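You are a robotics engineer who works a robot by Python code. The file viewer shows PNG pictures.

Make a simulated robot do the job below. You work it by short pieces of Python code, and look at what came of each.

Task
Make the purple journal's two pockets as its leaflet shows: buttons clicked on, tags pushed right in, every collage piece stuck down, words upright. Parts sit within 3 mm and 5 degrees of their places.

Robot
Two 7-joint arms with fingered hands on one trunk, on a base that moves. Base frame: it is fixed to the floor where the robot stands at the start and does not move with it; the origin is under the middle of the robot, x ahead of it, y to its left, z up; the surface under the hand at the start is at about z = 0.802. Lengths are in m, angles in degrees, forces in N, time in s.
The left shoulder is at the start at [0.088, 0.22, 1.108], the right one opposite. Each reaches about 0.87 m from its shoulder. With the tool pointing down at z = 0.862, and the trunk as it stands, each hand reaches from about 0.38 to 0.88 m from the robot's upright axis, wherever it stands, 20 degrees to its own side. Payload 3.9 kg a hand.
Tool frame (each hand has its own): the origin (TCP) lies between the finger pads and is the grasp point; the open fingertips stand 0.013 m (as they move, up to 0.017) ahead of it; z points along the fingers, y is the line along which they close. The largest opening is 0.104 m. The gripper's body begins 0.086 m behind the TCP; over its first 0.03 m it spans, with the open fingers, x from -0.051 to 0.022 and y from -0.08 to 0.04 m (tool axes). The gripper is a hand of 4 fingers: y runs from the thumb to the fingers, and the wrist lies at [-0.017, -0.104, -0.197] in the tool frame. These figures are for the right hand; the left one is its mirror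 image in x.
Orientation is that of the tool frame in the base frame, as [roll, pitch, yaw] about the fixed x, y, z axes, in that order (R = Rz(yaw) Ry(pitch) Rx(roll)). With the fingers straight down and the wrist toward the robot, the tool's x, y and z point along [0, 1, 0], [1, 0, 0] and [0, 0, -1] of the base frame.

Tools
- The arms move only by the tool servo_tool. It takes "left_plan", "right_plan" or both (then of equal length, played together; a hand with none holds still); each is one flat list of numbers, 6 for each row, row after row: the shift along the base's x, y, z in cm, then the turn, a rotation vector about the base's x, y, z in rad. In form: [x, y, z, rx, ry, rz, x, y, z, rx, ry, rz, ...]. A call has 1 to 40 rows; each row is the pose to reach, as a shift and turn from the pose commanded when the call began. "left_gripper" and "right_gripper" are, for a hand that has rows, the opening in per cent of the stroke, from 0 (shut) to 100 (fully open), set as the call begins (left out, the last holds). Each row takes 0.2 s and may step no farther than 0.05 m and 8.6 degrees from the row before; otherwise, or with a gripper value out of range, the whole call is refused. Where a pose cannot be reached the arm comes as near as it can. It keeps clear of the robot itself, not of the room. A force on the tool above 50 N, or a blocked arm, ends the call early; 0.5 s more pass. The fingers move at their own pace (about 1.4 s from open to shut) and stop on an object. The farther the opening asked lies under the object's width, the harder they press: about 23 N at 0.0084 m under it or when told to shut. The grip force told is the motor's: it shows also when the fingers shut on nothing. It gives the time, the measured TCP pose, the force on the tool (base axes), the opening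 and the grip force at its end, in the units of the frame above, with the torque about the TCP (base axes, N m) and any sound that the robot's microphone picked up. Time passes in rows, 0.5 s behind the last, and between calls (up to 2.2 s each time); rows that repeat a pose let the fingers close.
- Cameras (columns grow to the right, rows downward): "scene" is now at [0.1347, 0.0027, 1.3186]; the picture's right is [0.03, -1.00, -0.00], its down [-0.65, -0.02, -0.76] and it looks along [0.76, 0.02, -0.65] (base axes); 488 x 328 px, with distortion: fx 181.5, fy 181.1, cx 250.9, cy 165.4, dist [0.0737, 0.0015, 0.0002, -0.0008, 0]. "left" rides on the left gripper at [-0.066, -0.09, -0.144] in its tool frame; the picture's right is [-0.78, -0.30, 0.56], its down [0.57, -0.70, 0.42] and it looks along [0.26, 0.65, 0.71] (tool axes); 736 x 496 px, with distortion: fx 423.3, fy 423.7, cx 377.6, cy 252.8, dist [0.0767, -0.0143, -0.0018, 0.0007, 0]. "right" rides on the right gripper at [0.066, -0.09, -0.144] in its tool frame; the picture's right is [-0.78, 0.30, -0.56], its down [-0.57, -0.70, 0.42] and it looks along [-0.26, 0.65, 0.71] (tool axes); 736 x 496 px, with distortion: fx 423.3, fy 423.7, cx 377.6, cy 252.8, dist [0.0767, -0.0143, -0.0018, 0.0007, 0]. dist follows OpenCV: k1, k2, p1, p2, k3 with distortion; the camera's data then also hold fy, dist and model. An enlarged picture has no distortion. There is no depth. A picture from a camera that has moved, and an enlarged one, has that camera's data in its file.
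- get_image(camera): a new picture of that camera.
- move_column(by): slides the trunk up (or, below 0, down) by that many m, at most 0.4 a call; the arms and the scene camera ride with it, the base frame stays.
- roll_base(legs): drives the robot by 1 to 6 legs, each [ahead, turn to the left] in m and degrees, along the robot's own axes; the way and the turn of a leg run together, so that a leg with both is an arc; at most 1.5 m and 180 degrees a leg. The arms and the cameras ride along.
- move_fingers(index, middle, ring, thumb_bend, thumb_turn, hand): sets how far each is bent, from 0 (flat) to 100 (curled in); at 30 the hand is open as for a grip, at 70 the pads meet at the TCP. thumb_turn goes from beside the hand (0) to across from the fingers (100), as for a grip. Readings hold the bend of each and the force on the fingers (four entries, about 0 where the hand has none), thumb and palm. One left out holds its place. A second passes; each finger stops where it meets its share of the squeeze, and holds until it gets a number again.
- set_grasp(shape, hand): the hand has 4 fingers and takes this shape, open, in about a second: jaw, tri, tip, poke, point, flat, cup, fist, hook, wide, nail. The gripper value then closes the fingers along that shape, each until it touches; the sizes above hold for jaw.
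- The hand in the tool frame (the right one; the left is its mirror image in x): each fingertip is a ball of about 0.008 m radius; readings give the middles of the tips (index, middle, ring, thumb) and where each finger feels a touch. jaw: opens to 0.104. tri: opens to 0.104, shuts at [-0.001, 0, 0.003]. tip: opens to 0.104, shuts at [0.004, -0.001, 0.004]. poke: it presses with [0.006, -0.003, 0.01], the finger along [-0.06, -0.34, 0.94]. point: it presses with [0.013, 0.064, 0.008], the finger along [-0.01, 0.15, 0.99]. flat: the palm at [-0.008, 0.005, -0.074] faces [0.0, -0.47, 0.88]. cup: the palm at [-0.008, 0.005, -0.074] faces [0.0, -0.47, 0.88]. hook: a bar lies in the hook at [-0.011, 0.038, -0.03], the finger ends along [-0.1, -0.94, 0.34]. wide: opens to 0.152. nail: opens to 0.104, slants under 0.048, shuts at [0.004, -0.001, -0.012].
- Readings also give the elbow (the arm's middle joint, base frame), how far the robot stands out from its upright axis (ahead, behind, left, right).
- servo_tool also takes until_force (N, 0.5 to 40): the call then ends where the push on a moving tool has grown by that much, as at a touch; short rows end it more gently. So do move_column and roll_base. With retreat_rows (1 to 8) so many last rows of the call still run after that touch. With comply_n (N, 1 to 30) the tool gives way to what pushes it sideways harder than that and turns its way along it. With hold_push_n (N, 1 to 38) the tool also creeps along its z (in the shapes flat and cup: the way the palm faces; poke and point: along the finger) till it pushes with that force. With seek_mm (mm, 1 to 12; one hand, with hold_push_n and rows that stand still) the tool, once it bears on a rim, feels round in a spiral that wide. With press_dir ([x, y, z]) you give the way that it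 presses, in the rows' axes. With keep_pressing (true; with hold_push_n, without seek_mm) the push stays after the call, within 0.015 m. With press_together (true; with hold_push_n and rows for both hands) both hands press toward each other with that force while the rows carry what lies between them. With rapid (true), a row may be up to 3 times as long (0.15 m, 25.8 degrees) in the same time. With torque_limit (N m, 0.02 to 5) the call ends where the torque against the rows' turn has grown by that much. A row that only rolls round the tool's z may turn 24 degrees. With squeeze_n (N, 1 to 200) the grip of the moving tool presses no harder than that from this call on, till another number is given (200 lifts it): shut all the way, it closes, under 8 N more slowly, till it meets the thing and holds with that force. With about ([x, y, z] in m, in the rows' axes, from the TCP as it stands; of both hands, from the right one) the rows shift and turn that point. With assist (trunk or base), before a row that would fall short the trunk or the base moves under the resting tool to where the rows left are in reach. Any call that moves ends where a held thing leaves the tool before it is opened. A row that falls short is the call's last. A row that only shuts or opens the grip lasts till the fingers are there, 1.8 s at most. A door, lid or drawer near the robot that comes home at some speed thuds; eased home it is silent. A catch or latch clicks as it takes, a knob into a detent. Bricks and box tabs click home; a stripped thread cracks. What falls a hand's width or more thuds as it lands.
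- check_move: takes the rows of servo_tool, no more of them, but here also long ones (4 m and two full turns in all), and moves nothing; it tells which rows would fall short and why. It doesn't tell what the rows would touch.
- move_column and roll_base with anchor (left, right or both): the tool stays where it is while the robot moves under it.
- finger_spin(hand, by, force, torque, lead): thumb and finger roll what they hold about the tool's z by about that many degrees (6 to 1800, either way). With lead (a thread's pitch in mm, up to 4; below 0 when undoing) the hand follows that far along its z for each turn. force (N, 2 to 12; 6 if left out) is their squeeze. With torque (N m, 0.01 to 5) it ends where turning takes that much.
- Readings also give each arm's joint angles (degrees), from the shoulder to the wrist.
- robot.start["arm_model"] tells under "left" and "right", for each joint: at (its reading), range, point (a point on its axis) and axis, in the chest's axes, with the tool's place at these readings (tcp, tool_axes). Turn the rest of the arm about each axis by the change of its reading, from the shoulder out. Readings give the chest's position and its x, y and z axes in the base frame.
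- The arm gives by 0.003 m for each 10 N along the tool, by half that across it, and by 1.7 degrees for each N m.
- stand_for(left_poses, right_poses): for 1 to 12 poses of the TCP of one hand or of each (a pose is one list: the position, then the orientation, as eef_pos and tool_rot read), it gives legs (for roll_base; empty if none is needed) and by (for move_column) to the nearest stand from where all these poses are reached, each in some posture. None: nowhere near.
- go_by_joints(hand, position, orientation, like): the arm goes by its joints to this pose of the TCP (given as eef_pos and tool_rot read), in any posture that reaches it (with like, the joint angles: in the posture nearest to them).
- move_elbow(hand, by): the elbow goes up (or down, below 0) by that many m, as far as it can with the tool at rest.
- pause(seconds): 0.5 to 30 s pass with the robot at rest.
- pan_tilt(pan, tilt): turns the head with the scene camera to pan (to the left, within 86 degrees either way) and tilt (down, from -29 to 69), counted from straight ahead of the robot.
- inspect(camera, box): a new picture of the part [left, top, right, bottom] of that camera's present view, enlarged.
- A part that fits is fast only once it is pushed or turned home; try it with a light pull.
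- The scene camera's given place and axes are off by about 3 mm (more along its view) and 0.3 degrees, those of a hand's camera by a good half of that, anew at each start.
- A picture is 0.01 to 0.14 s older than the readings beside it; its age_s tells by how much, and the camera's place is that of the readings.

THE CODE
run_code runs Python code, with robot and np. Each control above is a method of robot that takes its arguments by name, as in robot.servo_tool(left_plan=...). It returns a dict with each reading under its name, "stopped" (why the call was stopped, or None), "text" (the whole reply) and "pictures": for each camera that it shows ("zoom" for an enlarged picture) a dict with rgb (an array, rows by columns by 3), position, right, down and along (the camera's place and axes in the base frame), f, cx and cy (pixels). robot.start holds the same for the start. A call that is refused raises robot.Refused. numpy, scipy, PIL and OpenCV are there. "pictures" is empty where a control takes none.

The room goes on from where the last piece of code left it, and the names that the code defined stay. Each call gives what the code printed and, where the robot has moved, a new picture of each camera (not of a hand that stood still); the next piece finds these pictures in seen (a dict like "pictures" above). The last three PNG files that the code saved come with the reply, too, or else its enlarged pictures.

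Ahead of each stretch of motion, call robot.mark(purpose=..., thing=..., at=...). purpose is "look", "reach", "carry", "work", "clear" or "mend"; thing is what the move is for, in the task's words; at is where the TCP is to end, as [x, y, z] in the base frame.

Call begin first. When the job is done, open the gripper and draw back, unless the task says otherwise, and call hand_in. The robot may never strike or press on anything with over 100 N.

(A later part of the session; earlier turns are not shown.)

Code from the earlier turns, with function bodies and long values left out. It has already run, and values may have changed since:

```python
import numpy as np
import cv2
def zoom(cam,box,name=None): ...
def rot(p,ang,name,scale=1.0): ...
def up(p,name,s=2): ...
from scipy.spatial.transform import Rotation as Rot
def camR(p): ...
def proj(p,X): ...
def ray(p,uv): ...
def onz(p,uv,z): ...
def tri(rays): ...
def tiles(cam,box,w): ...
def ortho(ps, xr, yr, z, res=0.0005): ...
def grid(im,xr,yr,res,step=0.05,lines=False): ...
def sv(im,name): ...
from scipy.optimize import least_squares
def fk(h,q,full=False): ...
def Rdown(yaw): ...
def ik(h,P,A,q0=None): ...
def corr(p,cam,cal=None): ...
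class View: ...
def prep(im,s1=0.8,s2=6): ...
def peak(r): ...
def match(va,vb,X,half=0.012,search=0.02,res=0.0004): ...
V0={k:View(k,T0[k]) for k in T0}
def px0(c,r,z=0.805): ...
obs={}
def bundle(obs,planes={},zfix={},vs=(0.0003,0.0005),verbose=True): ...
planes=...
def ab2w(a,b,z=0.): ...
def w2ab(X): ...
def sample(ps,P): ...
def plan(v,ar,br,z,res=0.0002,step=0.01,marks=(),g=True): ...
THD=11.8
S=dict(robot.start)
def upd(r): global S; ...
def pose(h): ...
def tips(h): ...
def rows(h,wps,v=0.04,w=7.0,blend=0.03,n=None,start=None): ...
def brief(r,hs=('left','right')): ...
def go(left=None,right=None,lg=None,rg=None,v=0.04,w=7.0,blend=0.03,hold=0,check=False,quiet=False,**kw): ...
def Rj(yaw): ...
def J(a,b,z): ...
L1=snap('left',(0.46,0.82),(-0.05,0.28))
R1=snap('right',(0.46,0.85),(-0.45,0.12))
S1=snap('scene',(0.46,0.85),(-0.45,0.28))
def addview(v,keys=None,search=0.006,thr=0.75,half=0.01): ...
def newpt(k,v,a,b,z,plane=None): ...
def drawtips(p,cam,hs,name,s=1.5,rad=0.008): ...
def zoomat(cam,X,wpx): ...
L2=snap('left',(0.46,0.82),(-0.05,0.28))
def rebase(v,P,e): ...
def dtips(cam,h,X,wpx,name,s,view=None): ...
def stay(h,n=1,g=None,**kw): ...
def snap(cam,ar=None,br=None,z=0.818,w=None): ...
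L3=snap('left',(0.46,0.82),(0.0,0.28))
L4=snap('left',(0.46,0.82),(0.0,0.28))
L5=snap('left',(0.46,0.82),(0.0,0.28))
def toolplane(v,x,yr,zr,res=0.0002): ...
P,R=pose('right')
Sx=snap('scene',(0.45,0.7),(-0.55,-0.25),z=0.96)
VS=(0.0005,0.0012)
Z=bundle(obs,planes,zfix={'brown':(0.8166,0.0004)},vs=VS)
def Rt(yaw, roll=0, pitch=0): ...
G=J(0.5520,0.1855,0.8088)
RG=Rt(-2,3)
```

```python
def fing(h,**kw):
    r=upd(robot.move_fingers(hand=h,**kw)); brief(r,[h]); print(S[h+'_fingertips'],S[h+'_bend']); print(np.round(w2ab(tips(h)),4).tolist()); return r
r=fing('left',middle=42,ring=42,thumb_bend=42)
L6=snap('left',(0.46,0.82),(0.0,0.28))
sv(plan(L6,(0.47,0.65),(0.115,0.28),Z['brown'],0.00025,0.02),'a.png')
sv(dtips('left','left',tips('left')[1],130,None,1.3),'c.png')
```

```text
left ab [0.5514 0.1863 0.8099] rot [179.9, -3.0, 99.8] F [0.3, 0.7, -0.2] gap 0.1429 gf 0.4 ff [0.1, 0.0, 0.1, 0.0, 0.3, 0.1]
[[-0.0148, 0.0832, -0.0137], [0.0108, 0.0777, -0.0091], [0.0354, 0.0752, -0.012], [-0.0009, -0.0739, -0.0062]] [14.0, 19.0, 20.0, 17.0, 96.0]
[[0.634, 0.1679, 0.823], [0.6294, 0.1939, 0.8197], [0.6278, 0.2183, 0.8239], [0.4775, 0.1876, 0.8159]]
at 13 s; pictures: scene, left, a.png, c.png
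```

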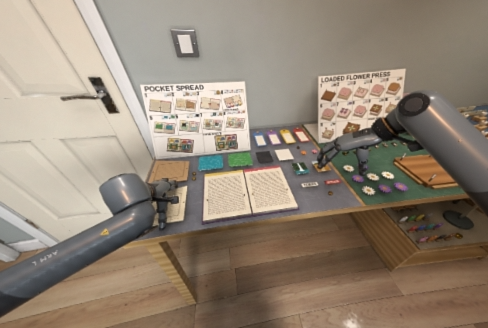

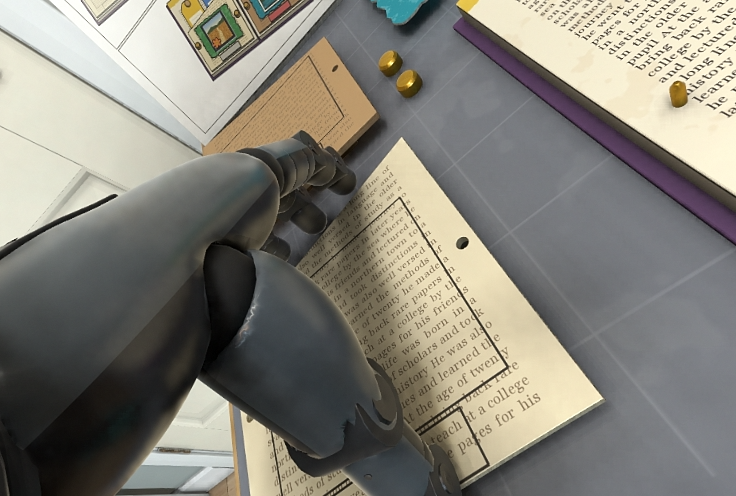

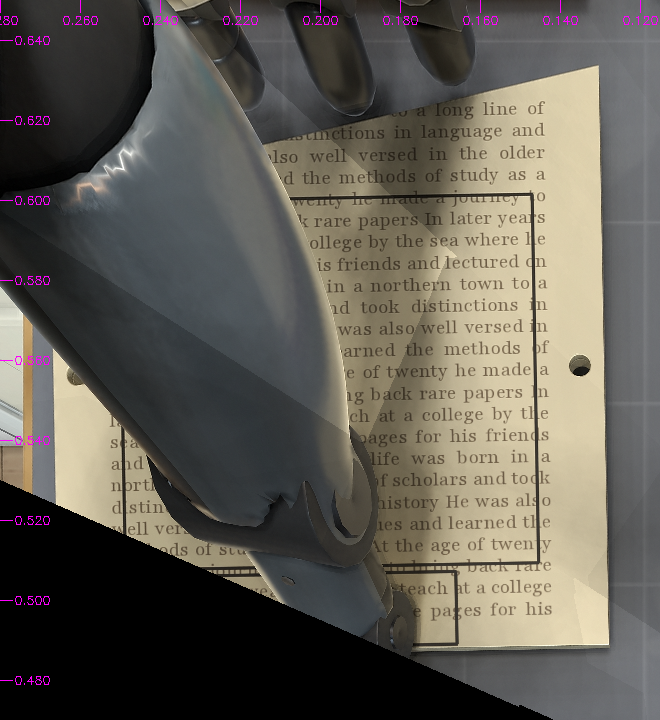

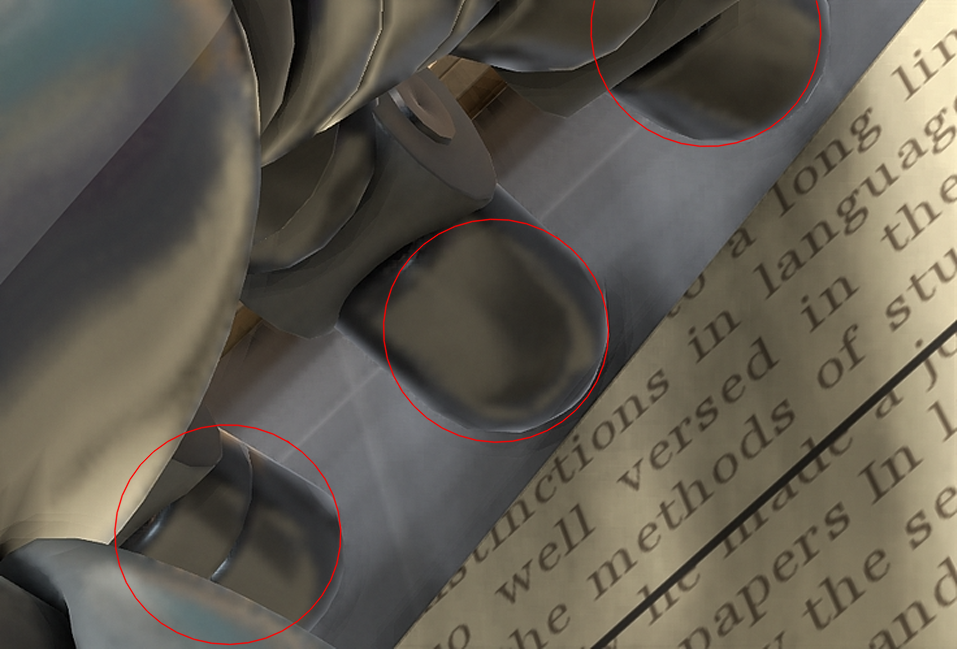

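```python
r=upd(robot.pause(seconds=1.0)); brief(r,['left']); print(S['t'],S['left_fingertips'],S['left_bend'],S.get('left_mean force')); print(np.round(w2ab(tips('left')),4).tolist())
```

```text
left ab [0.5516 0.1862 0.81  ] rot [179.9, -3.0, 99.8] F [-0.7, -0.3, 0.8] gap 0.1425 gf 0.7 ff [0.0, 0.3, 0.3, 0.0, 0.2, 0.1]
  > left_touch: [-, -, [0.0336, 0.0627, -0.0042], -]
14.2 [[-0.0148, 0.0832, -0.0137], [0.0106, 0.0752, -0.0075], [0.036, 0.0681, -0.0094], [-0.0011, -0.0739, -0.0053]] [14.0, 21.0, 25.0, 12.0, 96.0] [0.04, -0.14, 0.48]
[[0.6342, 0.1678, 0.8231], [0.6271, 0.1938, 0.8182], [0.6209, 0.2193, 0.8214], [0.4777, 0.1874, 0.8151]]
at 14 s; pictures: scene
```

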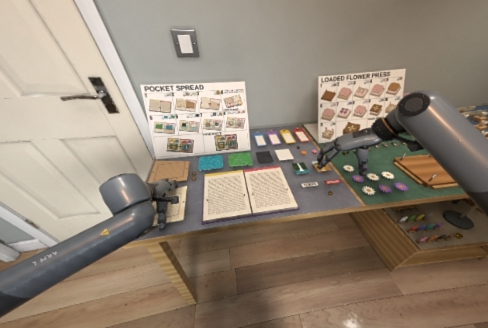

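```python
r=fing('left',middle=17,ring=20,thumb_bend=0)
P,R=pose('left')
G=J(0.5516,0.1858,0.8078); RG=Rt(-2,-2,0.8)
r=go(left=[(G,RG)],v=0.002,w=2.5)
print(np.round(w2ab(tips('left')),4).tolist())
```

```text
left ab [0.5515 0.1862 0.8099] rot [179.9, -3.0, 99.8] F [0.7, -0.4, 0.4] gap 0.1476 gf 0.1 ff [0.0, 0.1, 0.1, 0.0, 0.0, 0.0]
[[-0.0148, 0.0832, -0.0137], [0.0115, 0.0742, -0.0046], [0.0361, 0.072, -0.0078], [-0.0009, -0.079, -0.0088]] [14.0, 22.0, 22.0, 0.0, 96.0]
[[0.6341, 0.1678, 0.823], [0.6261, 0.1949, 0.8152], [0.6247, 0.2193, 0.8197], [0.4725, 0.1877, 0.8185]]
left ab [0.5505 0.186  0.8087] rot [-179.4, 2.0, 100.0] F [-0.5, 1.2, 3.2] gap 0.1454 gf 1.4 ff [0.0, 3.2, 0.0, 0.0, 0.0, 0.0]
  > left_touch: [-, [0.0166, 0.0762, 0.0052], -, -]
  > left joints allow a turn about the tool's z of: [230.0, -100.0]
[[0.6333, 0.169, 0.822], [0.6226, 0.195, 0.8096], [0.6242, 0.2193, 0.8157], [0.4734, 0.1877, 0.8158]]
at 17 s; pictures: scene, left
```

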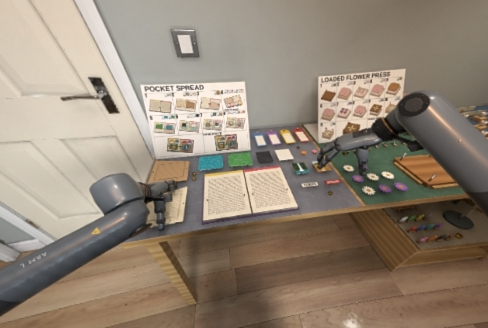

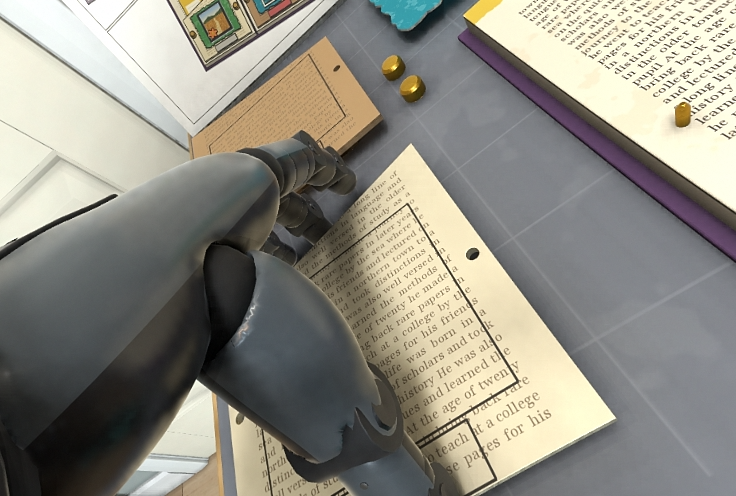

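```python
print(r['text'][:900])
L7=snap('left',(0.46,0.82),(0.0,0.28))
sv(np.hstack([plan(L7,(0.47,0.65),(0.115,0.28),Z['brown'],0.00025,0.02),cv2.resize(toolplane(L7,0.002,(0.02,0.11),(-0.07,0.02),0.000125),(720,720))]),'a.png')
sv(dtips('left','left',tips('left')[1],130,None,1.3),'c.png')
```

```text
t: 16.8
left_eef_pos: [0.5008, 0.2946, 0.8087]
left_tool_rot: [-179.4, 2.0, 100.0]
left_wrist_force: [-0.5, 1.2, 3.2]
left_torque: [0.08, -0.24, 0.08]
left_finger_gap: 0.1454
left_gripper_force: 1.4
left_shape: fingers
left_bend: [14.0, 23.0, 21.0, 3.0, 96.0]
left_finger forces: [0.0, 3.2, 0.0, 0.0, 0.0, 0.0]
left_fingertips: [[-0.0148, 0.0832, -0.0137], [0.0113, 0.0718, -0.002], [0.0354, 0.0726, -0.009], [-0.0009, -0.0771, -0.0063]]
left_touch: [-, [0.0166, 0.0762, 0.0052], -, -]
left_joint angles: [1.0, 68.0, -19.5, 131.6, 31.4, -70.4, 61.0]
left_elbow: [0.102, 0.486, 0.9784]
right_eef_pos: [0.5851, -0.2593, 0.9288]
right_tool_rot: [179.9, -0.1, 161.6]
right_wrist_force: [-0.3, -0.5, 0.4]
right_torque: [0.0, 0.0, 0.05]
right_finger_gap: 0.1035
right_gripper_force: 0.0
right_shape: jaw
right_bend: [30.0, 30.0, 30.0, 30.0, 98.0]
right_finger forces: [0.0, 0.0, 0.1, 0.0, 0.1, 0.0]
right_f
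at 17 s; pictures: a.png, c.png
```

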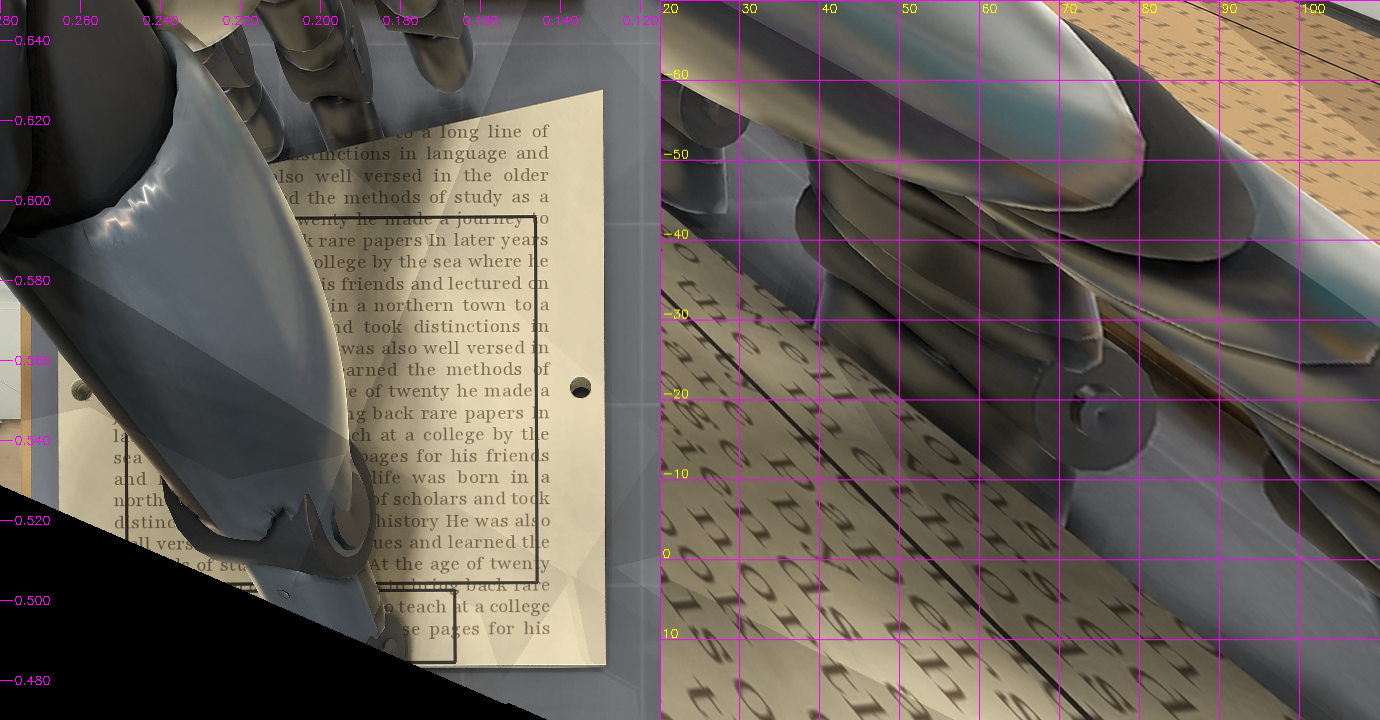

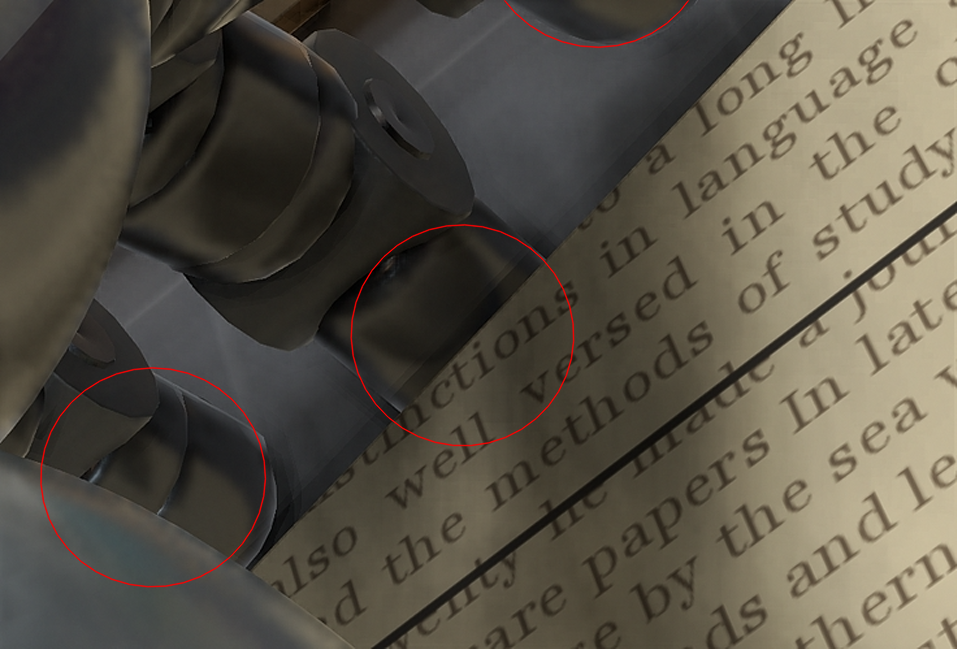

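```python
G=J(0.5488,0.1858,0.8103); RG=Rt(-2,-4,-0.5)
r=go(left=[(G,RG)],v=0.002,w=2.5)
print(np.round(w2ab(tips('left')),4).tolist())
r=fing('left',middle=42,ring=45,thumb_bend=45)
r=upd(robot.pause(seconds=1.0)); brief(r,['left']); print(S['t'],S['left_fingertips'],S['left_bend'],S.get('left_mean force')); print(np.round(w2ab(tips('left')),4).tolist())
```

```text
left ab [0.5482 0.1861 0.8094] rot [179.6, 4.0, 99.8] F [0.1, 0.9, 1.8] gap 0.1454 gf 0.5 ff [0.0, 1.5, 0.0, 0.1, 0.0, 0.0]
  > left_touch: [-, [0.0159, 0.0773, 0.0059], -, -]
  > left joints allow a turn about the tool's z of: [230.0, -100.0]
[[0.6308, 0.1695, 0.8247], [0.6215, 0.1952, 0.8106], [0.6212, 0.2198, 0.8146], [0.4711, 0.1883, 0.8152]]
left ab [0.548  0.1862 0.8098] rot [179.7, 3.9, 99.7] F [-0.3, 1.5, 1.7] gap 0.1404 gf 4.2 ff [0.1, 2.5, 1.9, 0.0, 3.5, 0.0]
  > left_touch: [-, [0.012, 0.0712, -0.0011], [0.034, 0.0624, -0.0084], [-0.0018, -0.0632, -0.0073]]
[[-0.0148, 0.0832, -0.0137], [0.0119, 0.0734, -0.0011], [0.0358, 0.0669, -0.005], [-0.0021, -0.0717, -0.0041]] [14.0, 22.0, 25.0, 1.0, 96.0]
[[0.6305, 0.1693, 0.8249], [0.6217, 0.1955, 0.8105], [0.6161, 0.2198, 0.8127], [0.4762, 0.187, 0.8137]]
left ab [0.548  0.1862 0.8099] rot [179.8, 3.9, 99.7] F [-0.7, -0.2, 2.0] gap 0.1404 gf 3.7 ff [0.1, 2.5, 1.8, 0.0, 3.3, 0.0]
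  > left_touch: [-, [0.0131, 0.0718, 0.0008], [0.0336, 0.0622, -0.0076], [-0.0022, -0.063, -0.0067]]
19.8 [[-0.0148, 0.0832, -0.0137], [0.0119, 0.0734, -0.0011], [0.0358, 0.0669, -0.005], [-0.0021, -0.0717, -0.0041]] [14.0, 22.0, 25.0, 11.0, 96.0] [-0.39, -0.06, 2.08]
[[0.6305, 0.1693, 0.8249], [0.6217, 0.1954, 0.8104], [0.6161, 0.2198, 0.8127], [0.4762, 0.187, 0.8139]]
at 20 s; pictures: scene, left
```

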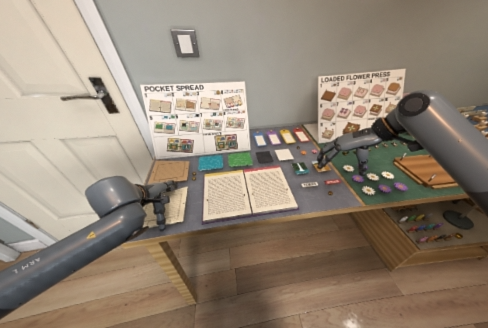

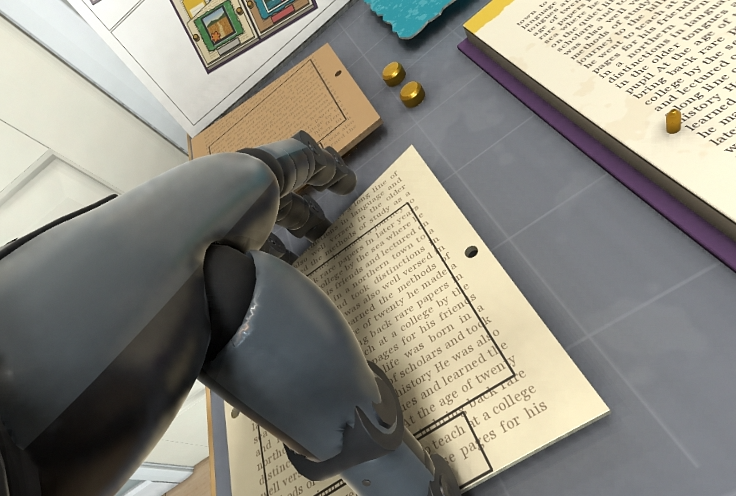

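```python
def shift(h,d,n,hold=0,g=None,**kw):
    d=np.array(d,float); d=np.r_[d[:3]*100,d[3:] if len(d)>3 else [0,0,0]]
    rr=[d*(i+1)/n for i in range(n)]+[d]*hold
    a={h+'_plan':[float(round(x,5)) for x in np.ravel(rr)]}
    if g is not None: a[h+'_gripper']=g
    r=upd(robot.servo_tool(**a,**kw)); brief(r,[h]); return r
robot.mark(purpose='carry',thing='cream pocket',at=[float(x) for x in J(0.5475,-0.017,0.82)])
r=shift('left',[0,0,0.008],3); print(S['left_fingertips'])
L8=snap('left',(0.46,0.82),(0.0,0.28))
sv(plan(L8,(0.47,0.65),(0.115,0.28),0.824,0.00025,0.02),'a.png')
up(zoom('scene',[125,180,205,235]),'b.png',2.2)
```

```text
left ab [0.5508 0.1859 0.8149] rot [179.8, 3.9, 99.7] F [0.7, 0.0, 0.1] gap 0.1403 gf 3.0 ff [0.0, 1.4, 1.8, 0.0, 2.8, 0.0]
  > left_touch: [-, [0.0102, 0.0688, -0.0047], [0.0336, 0.0623, -0.0071], [-0.0018, -0.0628, -0.0067]]
  > left joints allow a turn about the tool's z of: [230.0, -100.0]
[[-0.0148, 0.0832, -0.0137], [0.0119, 0.0734, -0.0011], [0.0358, 0.0669, -0.005], [-0.0021, -0.0717, -0.0041]]
at 21 s; pictures: scene, left, a.png, b.png
```

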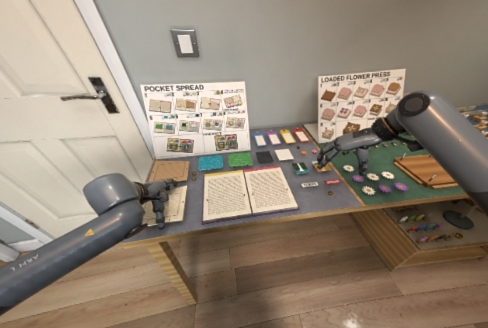

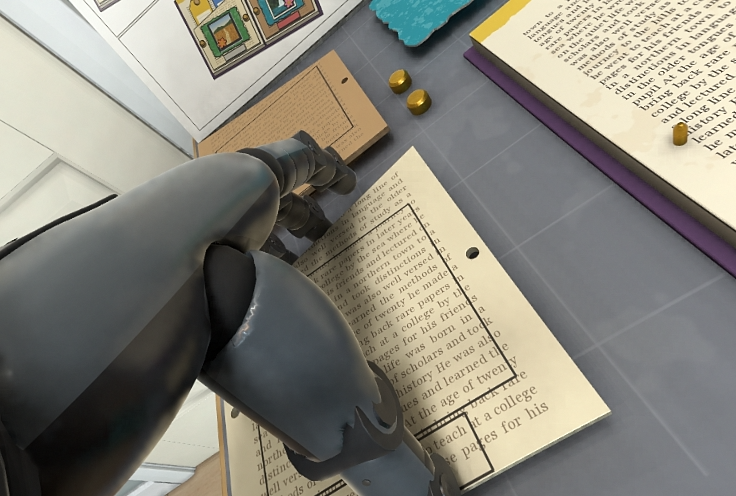

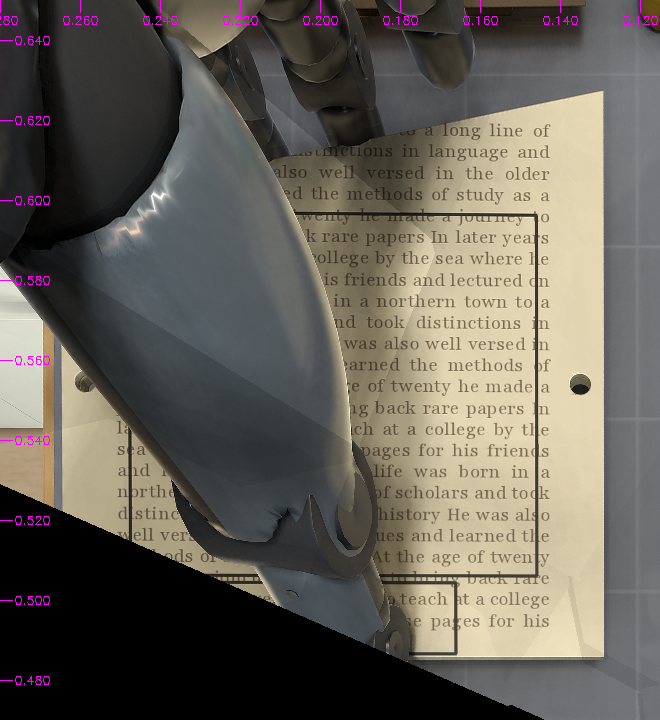

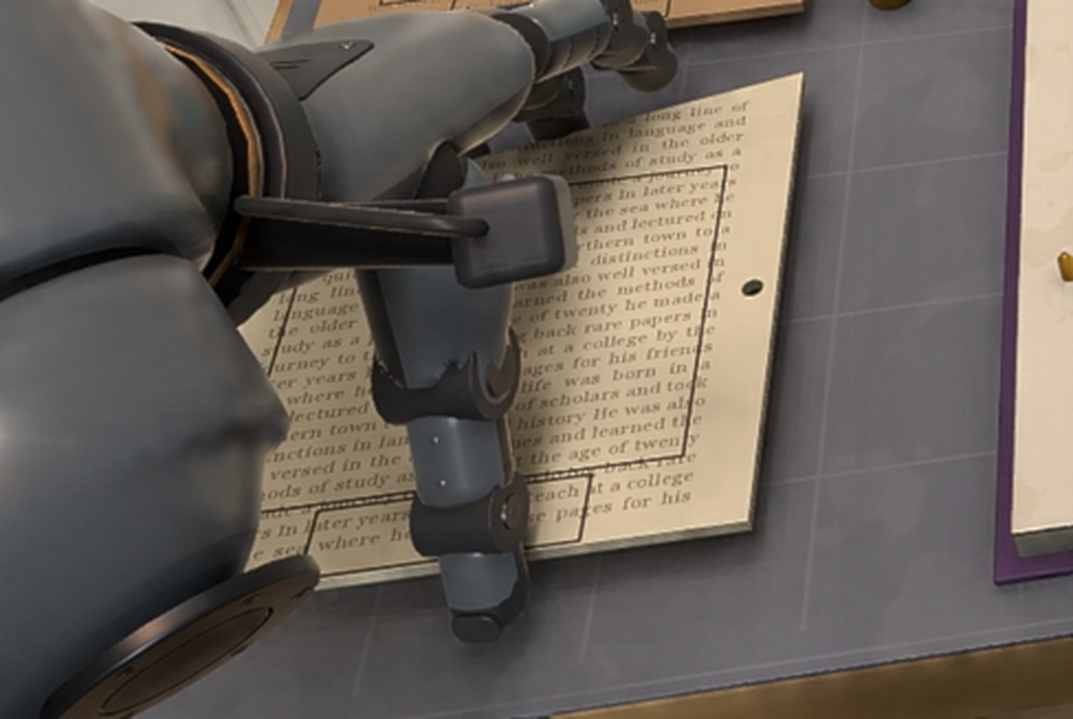

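```python
P,R=pose('left'); T=J(0.5465,-0.019,0.834)
r=go(left=[(P+[0,0,0.038],None),(T+[0,0,0.018],Rt(-1.8,-4,-0.5)),(T,None)],v=0.028,blend=0.02,hold=1)
print(S['left_fingertips'])
L9=snap('left',(0.46,0.78),(-0.25,0.08),w=160); R2=snap('right',(0.46,0.70),(-0.25,0.08),w=124); S2=snap('scene',(0.46,0.70),(-0.25,0.08))
sv(np.hstack([plan(v,(0.46,0.66),(-0.11,0.075),0.8406,0.0004,0.02) for v in (L9,R2,S2)]),'a.png')
```

```text
left ab [ 0.5458 -0.0187  0.8344] rot [179.4, 4.5, 99.8] F [0.7, -0.6, -0.7] gap 0.1403 gf 2.7 ff [0.1, 1.4, 1.7, 0.0, 2.8, 0.1]
  > left_touch: [-, [0.0098, 0.0685, -0.0046], [0.0338, 0.0627, -0.0079], [-0.0023, -0.0632, -0.0056]]
  > left joints allow a turn about the tool's z of: [250.0, -30.0]
[[-0.0148, 0.0832, -0.0137], [0.0119, 0.0734, -0.0011], [0.0358, 0.0669, -0.005], [-0.0021, -0.0717, -0.0041]]
at 24 s; pictures: scene, left, a.png
```

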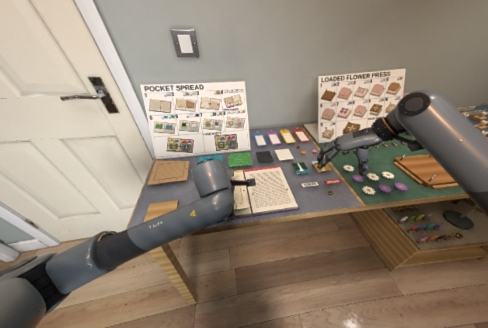

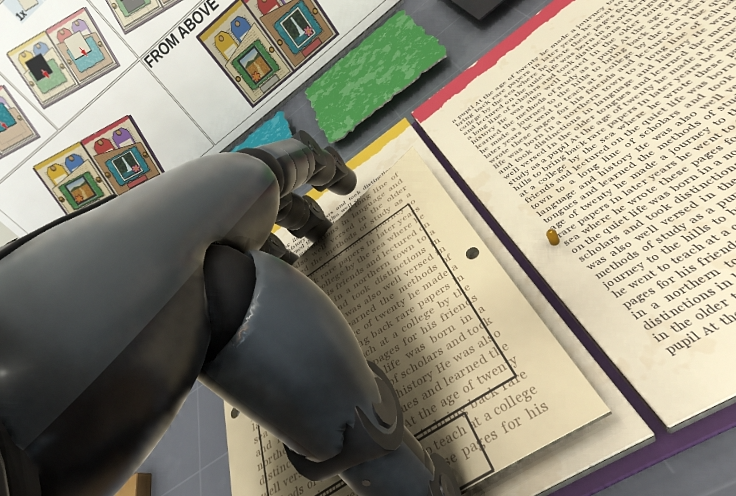

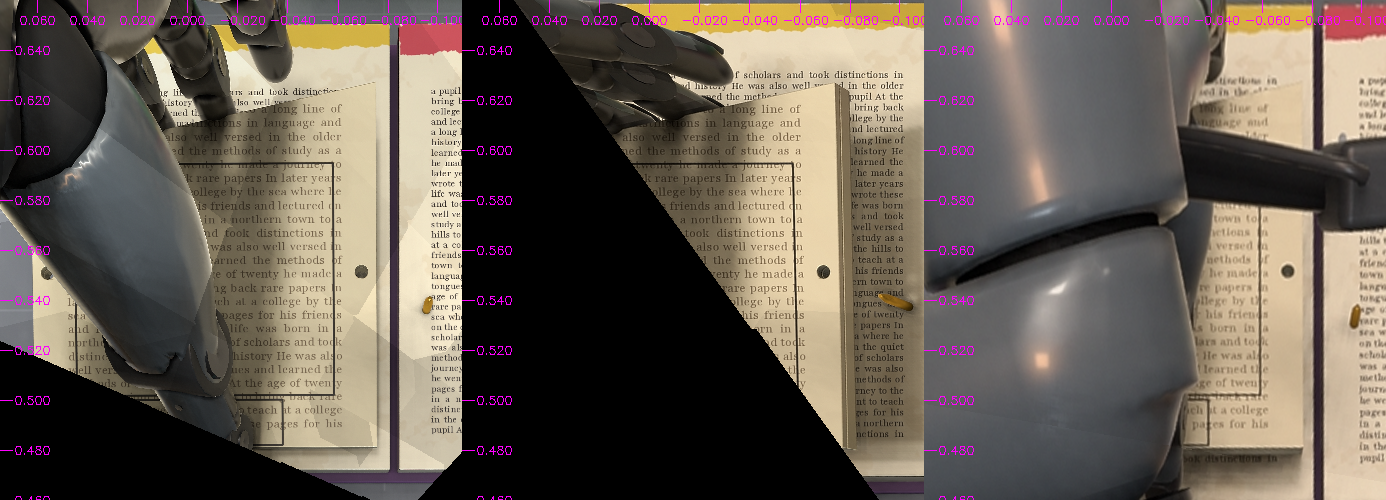

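```python
for k in list(obs):
    if k.startswith('cream'): pass
for i,(a,b) in enumerate([(0.53,-0.12),(0.57,-0.125),(0.53,-0.16),(0.61,-0.16),(0.64,-0.15),(0.50,-0.15),(0.59,-0.2)]): newpt('pgx%d'%i,R1,a,b,Z['page'],'page')
static=lambda:[k for k in obs if not k.startswith('cream')]
for v in (V0['scene'],V0['right'],L9,R2,S2): addview(v,static(),search=0.004,thr=0.8)
for k in list(obs):
    if len(obs[k][1])<2: del obs[k]
Z=bundle(obs,planes,zfix={'brown':(0.8165,0.0003)},vs=VS)
for v in (L9,R2,S2): print(v.cam,np.round(v.extra[:3]*1000,2),np.round(np.degrees(v.extra[3:]),3))
def locate(views,a,b,z,half=0.008,search=0.005,res=0.0002):
    X=J(a,b,z); rs=[views[0].ray(views[0].nd(X))]; sc=[]
    for v in views[1:]:
        m=match(views[0],v,X,half,search,res)
        if m and m[2]>0.6: rs.append(v.ray(m[1])); sc.append(round(m[2],2))
    if len(rs)<2: return None
    Y,e=tri(rs); print(np.round(w2ab(Y),4),np.round(np.array(e)*1000,2),sc); return w2ab(Y)
for a,b in ((0.5515,-0.066),(0.59,-0.05),(0.51,-0.055),(0.585,-0.015),(0.61,-0.05)): locate([L9,R2,S2],a,b,0.8406)
sv(np.vstack([np.hstack([plan(v,(0.54,0.57),(b-0.02,b+0.02),Z['page'],0.0001,0.005) for b in (0.056,-0.07,-0.1,-0.226)]) for v in (S1,R1,L7,L9)]),'a.png')
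sv(np.hstack([plan(L9,(0.535,0.57),(b-0.02,b+0.02),0.8406,0.00008,0.005) for b in (0.056,-0.07)]),'b.png')
```

```text
pgx0 0.85 [-0.1  0.1]; pgx5 0.86 [-0.1  0.1]; -> 2
-> 0
green1 0.86 [-0.6  0.3]; green2 0.96 [-0.5  0.5]; green3 0.96 [-0.4  0.5]; green4 0.87 [-0.1  0.6]; pgR1 0.84 [0.  0.7]; pg0 0.91 [0.  0.9]; pg2 0.85 [0.  0.8]; pg3 0.84 [0.  0.7]; pg4 0.87 [0.1 0.9]; pgx0 0.95 [-0.1  0.9]; pgx1 0.81 [0.1 0.9]; -> 11
teal1 0.97 [-0.5  0. ]; teal2 0.95 [-0.4 -0. ]; teal3 0.97 [-0.4  0.1]; green1 0.93 [-0.5 -0.2]; green4 0.94 [-0.4 -0.1]; roam 0.96 [-0.1  0.1]; pgR1 0.82 [-0.2 -0.1]; pg0 0.87 [-0.2 -0. ]; pg1 0.83 [-0.3 -0. ]; pg2 0.96 [ 0.  -0.9]; pg3 0.83 [-0.2 -0.1]; pg4 0.85 [-0.1  0.1]; pg8 0.8 [-0.3  0. ]; pgx1 0.91 [-0.2 -1. ]; pgx3 0.87 [-0.2 -0.1]; pgx4 0.92 [-0.2 -0.1]; pgx5 0.91 [-0.1 -0. ]; -> 17
roam 0.95 [ 0.  -0.2]; -> 1
scene [-1.2 -0.9  7.1] [-0.13 -0.2  -0.17]
left [ 1.1 -0.2 -0.3] [-0.24  0.09  0.01]
right [-2.7  2.6  0.2] [-0.18  0.06 -0.07]
rms mm 0.06057676427235292 max 0.3045925649589554 blackTR {'page': np.float64(0.8164), 'torn': np.float64(0.814), 'brown': np.float64(0.8166), 'photo': np.float64(0.8141), 'mat': np.float64(0.8136), 'label': np.float64(0.814)}
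left [ 0.44 -0.14 -0.3 ] [ 0.01  -0.024 -0.013]
right [ 0.05 -0.04 -0.1 ] [-0.016  0.008  0.011]
scene [-0.03 -0.    0.01] [ 0.    -0.007  0.001]
[ 0.5513 -0.066   0.841 ] [0.05 0.05] [0.92]
[ 0.5893 -0.0501  0.8414] [0.1 0.1] [0.93]
[ 0.5844 -0.0153  0.8415] [0.18 0.18] [0.72]
[ 0.609  -0.0501  0.8416] [0.09 0.09] [0.81]
at 24 s; pictures: a.png, b.png
```

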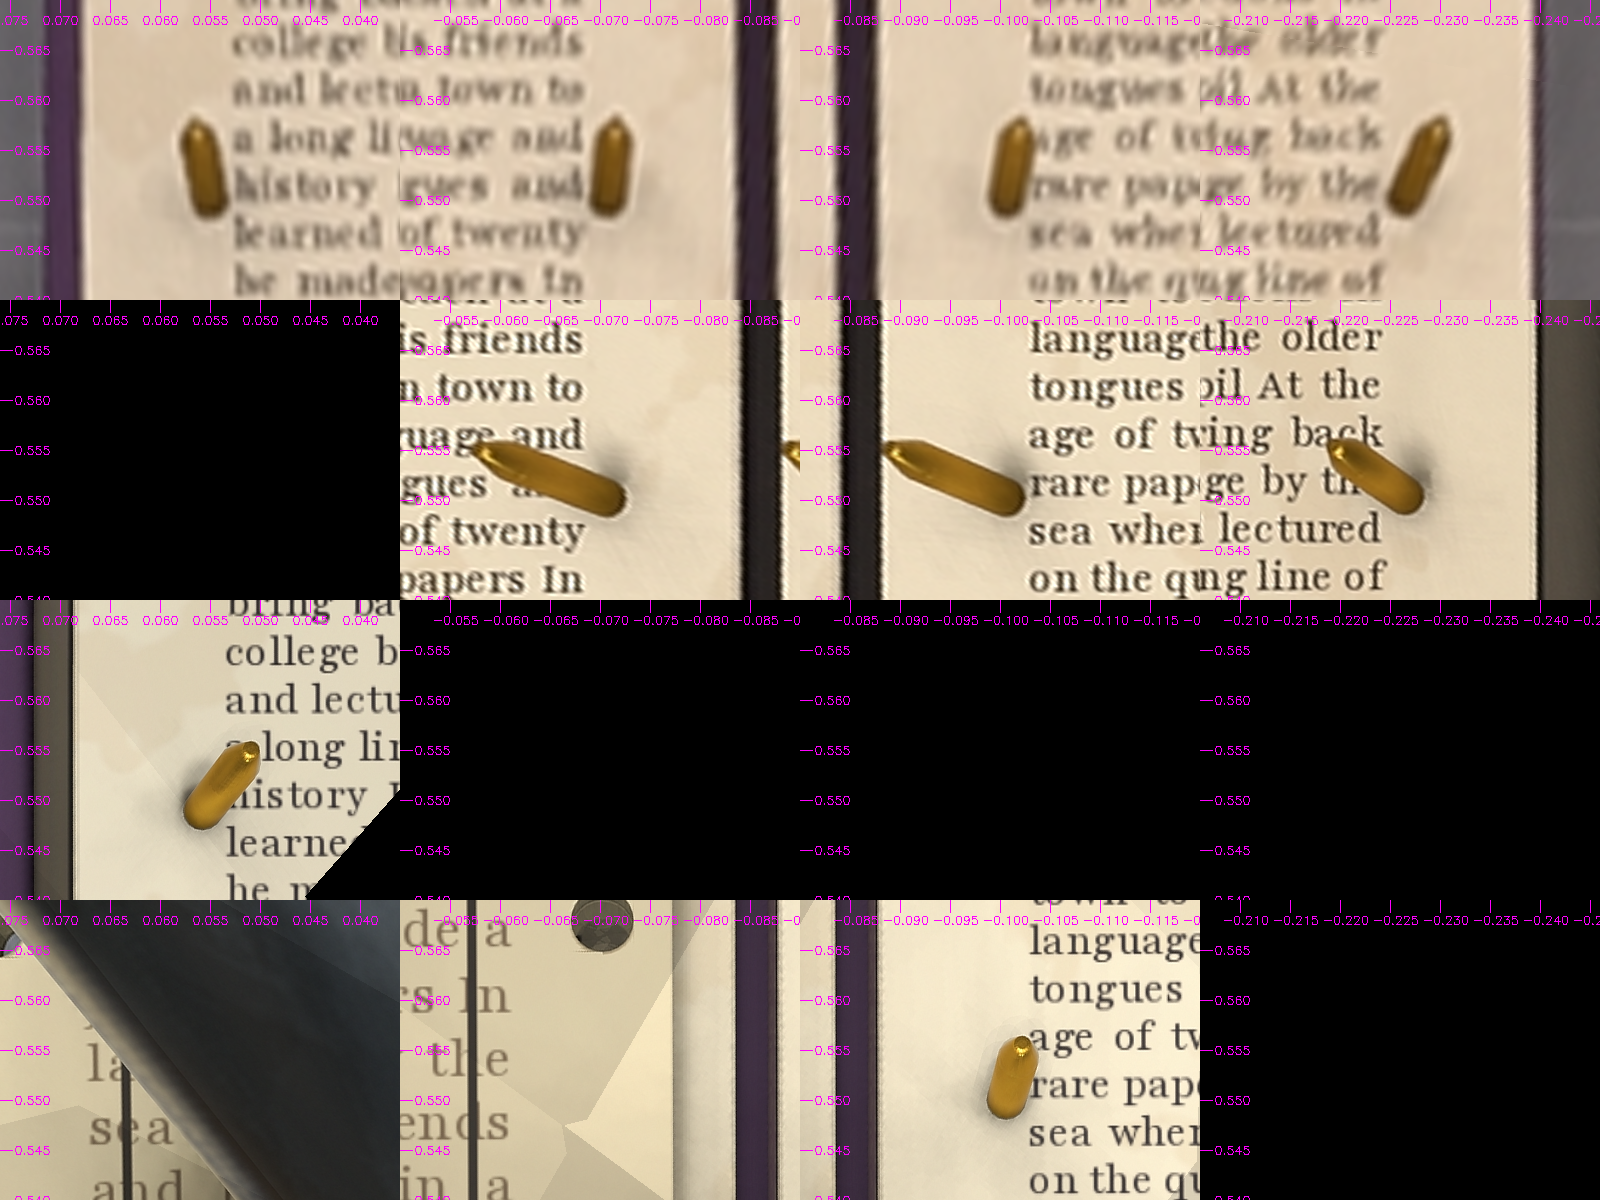

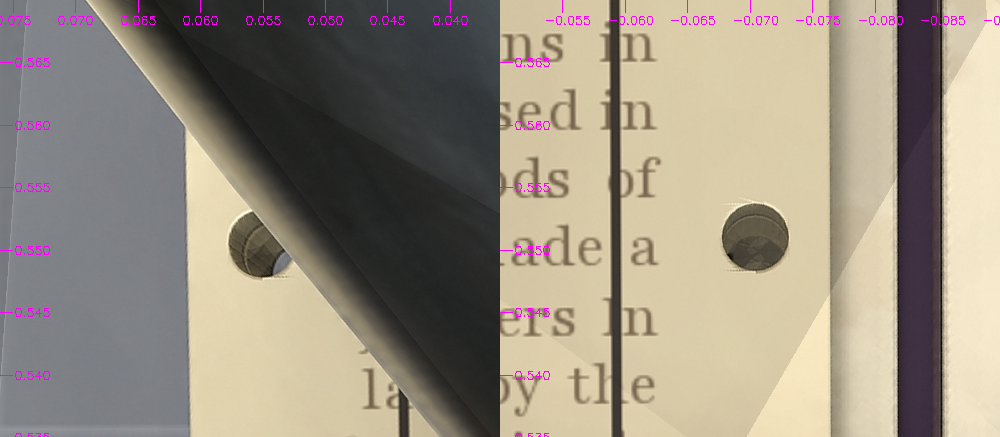

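```python
def dj(a,b,z,yaw=0,roll=0,pitch=0):
    return np.r_[J(a,b,z),J(np.radians(roll),np.radians(pitch),np.radians(yaw))]
r=shift('left',dj(-0.0005,-0.0003,-0.0098,0,0.4,-0.9),4,hold=1)
def reg(v,keys=None,verbose=False,search=0.004,thr=0.8,half=0.008):
    """pose of one view from known fixed points"""
    ms=[]
    for k in (keys or static()):
        X,o=obs[k]
        p0=v.ps[0]; u=proj(p0,X); H,W=p0['rgb'].shape[:2]
        if (X-p0['position'])@p0['along']<0.05 or not(0<u[0]<W and 0<u[1]<H): continue
        best=None
        for u,nn in sorted(o,key=lambda t:np.linalg.norm(t[0].pos-v.pos))[:2]:
            if u is v: continue
            m=match(u,v,u.at(nn,X[2]),half,search,0.0003)
            if m and m[2]>thr and (best is None or m[2]>best[2]): best=m
            if best and best[2]>0.9: break
        if best: ms.append((X,best[1],k))
    if not ms: print('no matches'); return
    Xs=np.array([m[0] for m in ms]);Ns=np.array([m[1] for m in ms])
    def f(e):
        v.extra=e; return np.r_[((v.nd(Xs)-Ns)/0.0005).ravel(),e[:3]/0.0008,e[3:]/0.002]
    s=least_squares(f,v.extra.copy(),x_scale=0.001,loss='soft_l1'); f(s.x)
    print(v.cam,'n',len(ms),'extra',np.round(v.extra[:3]*1000,2),np.round(np.degrees(v.extra[3:]),2),'rms mrad',round(float(np.sqrt(((v.nd(Xs)-Ns)**2).mean()))*1000,2))
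L10=snap('left',(0.46,0.78),(-0.25,0.08),w=160); R3=snap('right',(0.46,0.70),(-0.25,0.08),w=124)
reg(L10);reg(R3)
zz=[locate([L10,R3],a,b,0.831) for a,b in ((0.5505,-0.066),(0.59,-0.05),(0.609,-0.05))]
POSTS=[(0.5501,0.0551),(0.5502,-0.0708),(0.5502,-0.1006),(0.5503,-0.2265)]
sv(np.hstack([plan(L10,(0.535,0.57),(b-0.02,b+0.02),zz[0][2],0.00008,0.005,marks=POSTS) for b in (0.056,-0.07)]),'b.png')
```

```text
left ab [ 0.5439 -0.0192  0.8253] rot [178.9, 3.9, 99.7] F [0.5, 0.0, -1.0] gap 0.1403 gf 2.6 ff [0.0, 1.4, 1.7, 0.0, 2.7, 0.0]
  > left_touch: [-, [0.0095, 0.0676, -0.0048], [0.034, 0.0621, -0.0076], [-0.0022, -0.0627, -0.005]]
  > left joints allow a turn about the tool's z of: [250.0, -30.0]
left n 11 extra [-0.59 -0.54  0.84] [ 0.05 -0.03 -0.06] rms mrad 0.23
right n 17 extra [ 0.14 -0.26 -0.02] [-0.09 -0.04  0.  ] rms mrad 0.13
[ 0.5503 -0.066   0.8312] [0.05 0.05] [0.88]
[ 0.5888 -0.0502  0.8322] [0.01 0.01] [0.89]
[ 0.6072 -0.0503  0.8326] [0.02 0.02] [0.72]
at 25 s; pictures: scene, left, b.png
```

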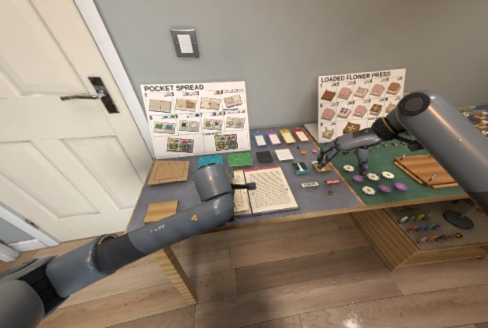

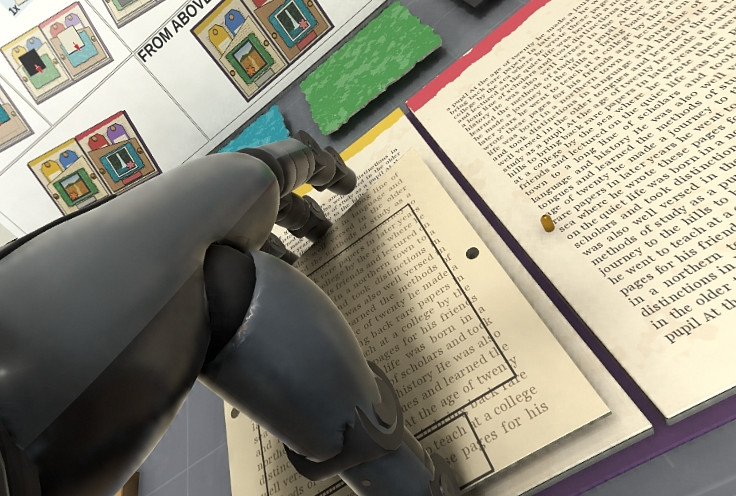

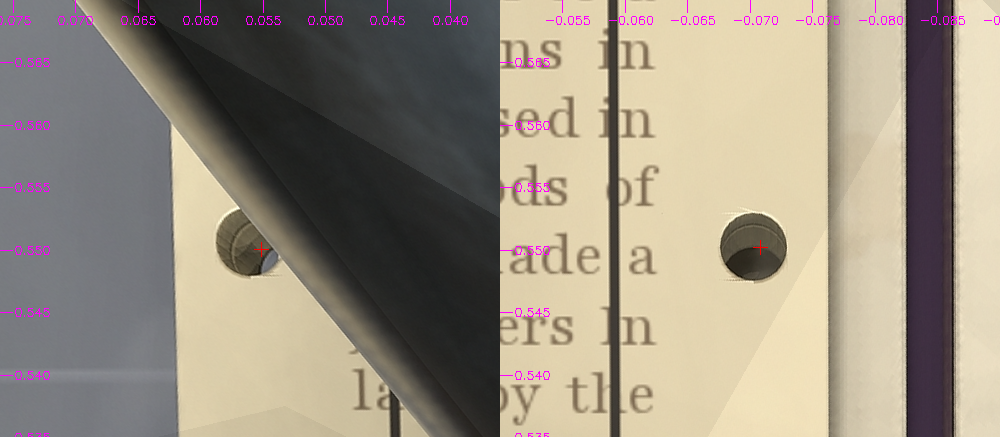

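```python
r=shift('left',dj(0.0,-0.0003,-0.006),6,until_force=2.5); print(S['left_fingertips'])
L11=snap('left',(0.46,0.78),(-0.25,0.08),w=160); R4=snap('right',(0.46,0.70),(-0.25,0.08),w=124)
reg(L11);reg(R4)
zz=[locate([L11,R4],a,b,0.828) for a,b in ((0.5505,-0.066),(0.59,-0.05),(0.609,-0.05))]
sv(np.hstack([plan(L11,(0.535,0.57),(b-0.02,b+0.02),zz[0][2],0.00008,0.005,marks=POSTS) for b in (0.056,-0.07)]),'b.png')
p=zoomat('right',J(0.55,-0.0708,0.822),70); up(p,'a.png',1.2)
```

```text
left ab [ 0.5442 -0.0199  0.8232] rot [178.7, 3.8, 99.7] F [0.3, -0.1, 0.0] gap 0.1404 gf 2.7 ff [0.1, 1.8, 2.0, 0.1, 2.5, 0.1]
STOPPED: stopped in row 6 (left hand): the force on the tool changed by as much as was asked; the commanded pose now lies on the row's line, as far along as the tool got
  > left_touch: [-, [0.0131, 0.0736, 0.0006], [0.0333, 0.0615, -0.0078], [-0.0022, -0.0631, -0.0053]]
  > left joints allow a turn about the tool's z of: [250.0, -80.0]
  > stopped in row 6 (left hand): the force on the tool changed by as much as was asked; the commanded pose now lies on the row's line, as far along as the tool got
[[-0.0148, 0.0832, -0.0137], [0.0119, 0.0734, -0.0011], [0.0358, 0.0669, -0.005], [-0.0021, -0.0717, -0.0041]]
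left n 12 extra [ 0.13 -0.33  1.3 ] [ 0.04  0.03 -0.07] rms mrad 0.25
right n 17 extra [ 0.25 -0.07 -0.01] [-0.08 -0.04 -0.  ] rms mrad 0.16
[ 0.5506 -0.066   0.8278] [0.04 0.04] [0.79]
[ 0.5892 -0.0501  0.8288] [0. 0.] [0.89]
[ 0.6076 -0.0502  0.8293] [0. 0.] [0.73]
at 27 s; pictures: scene, left, b.png, a.png
```

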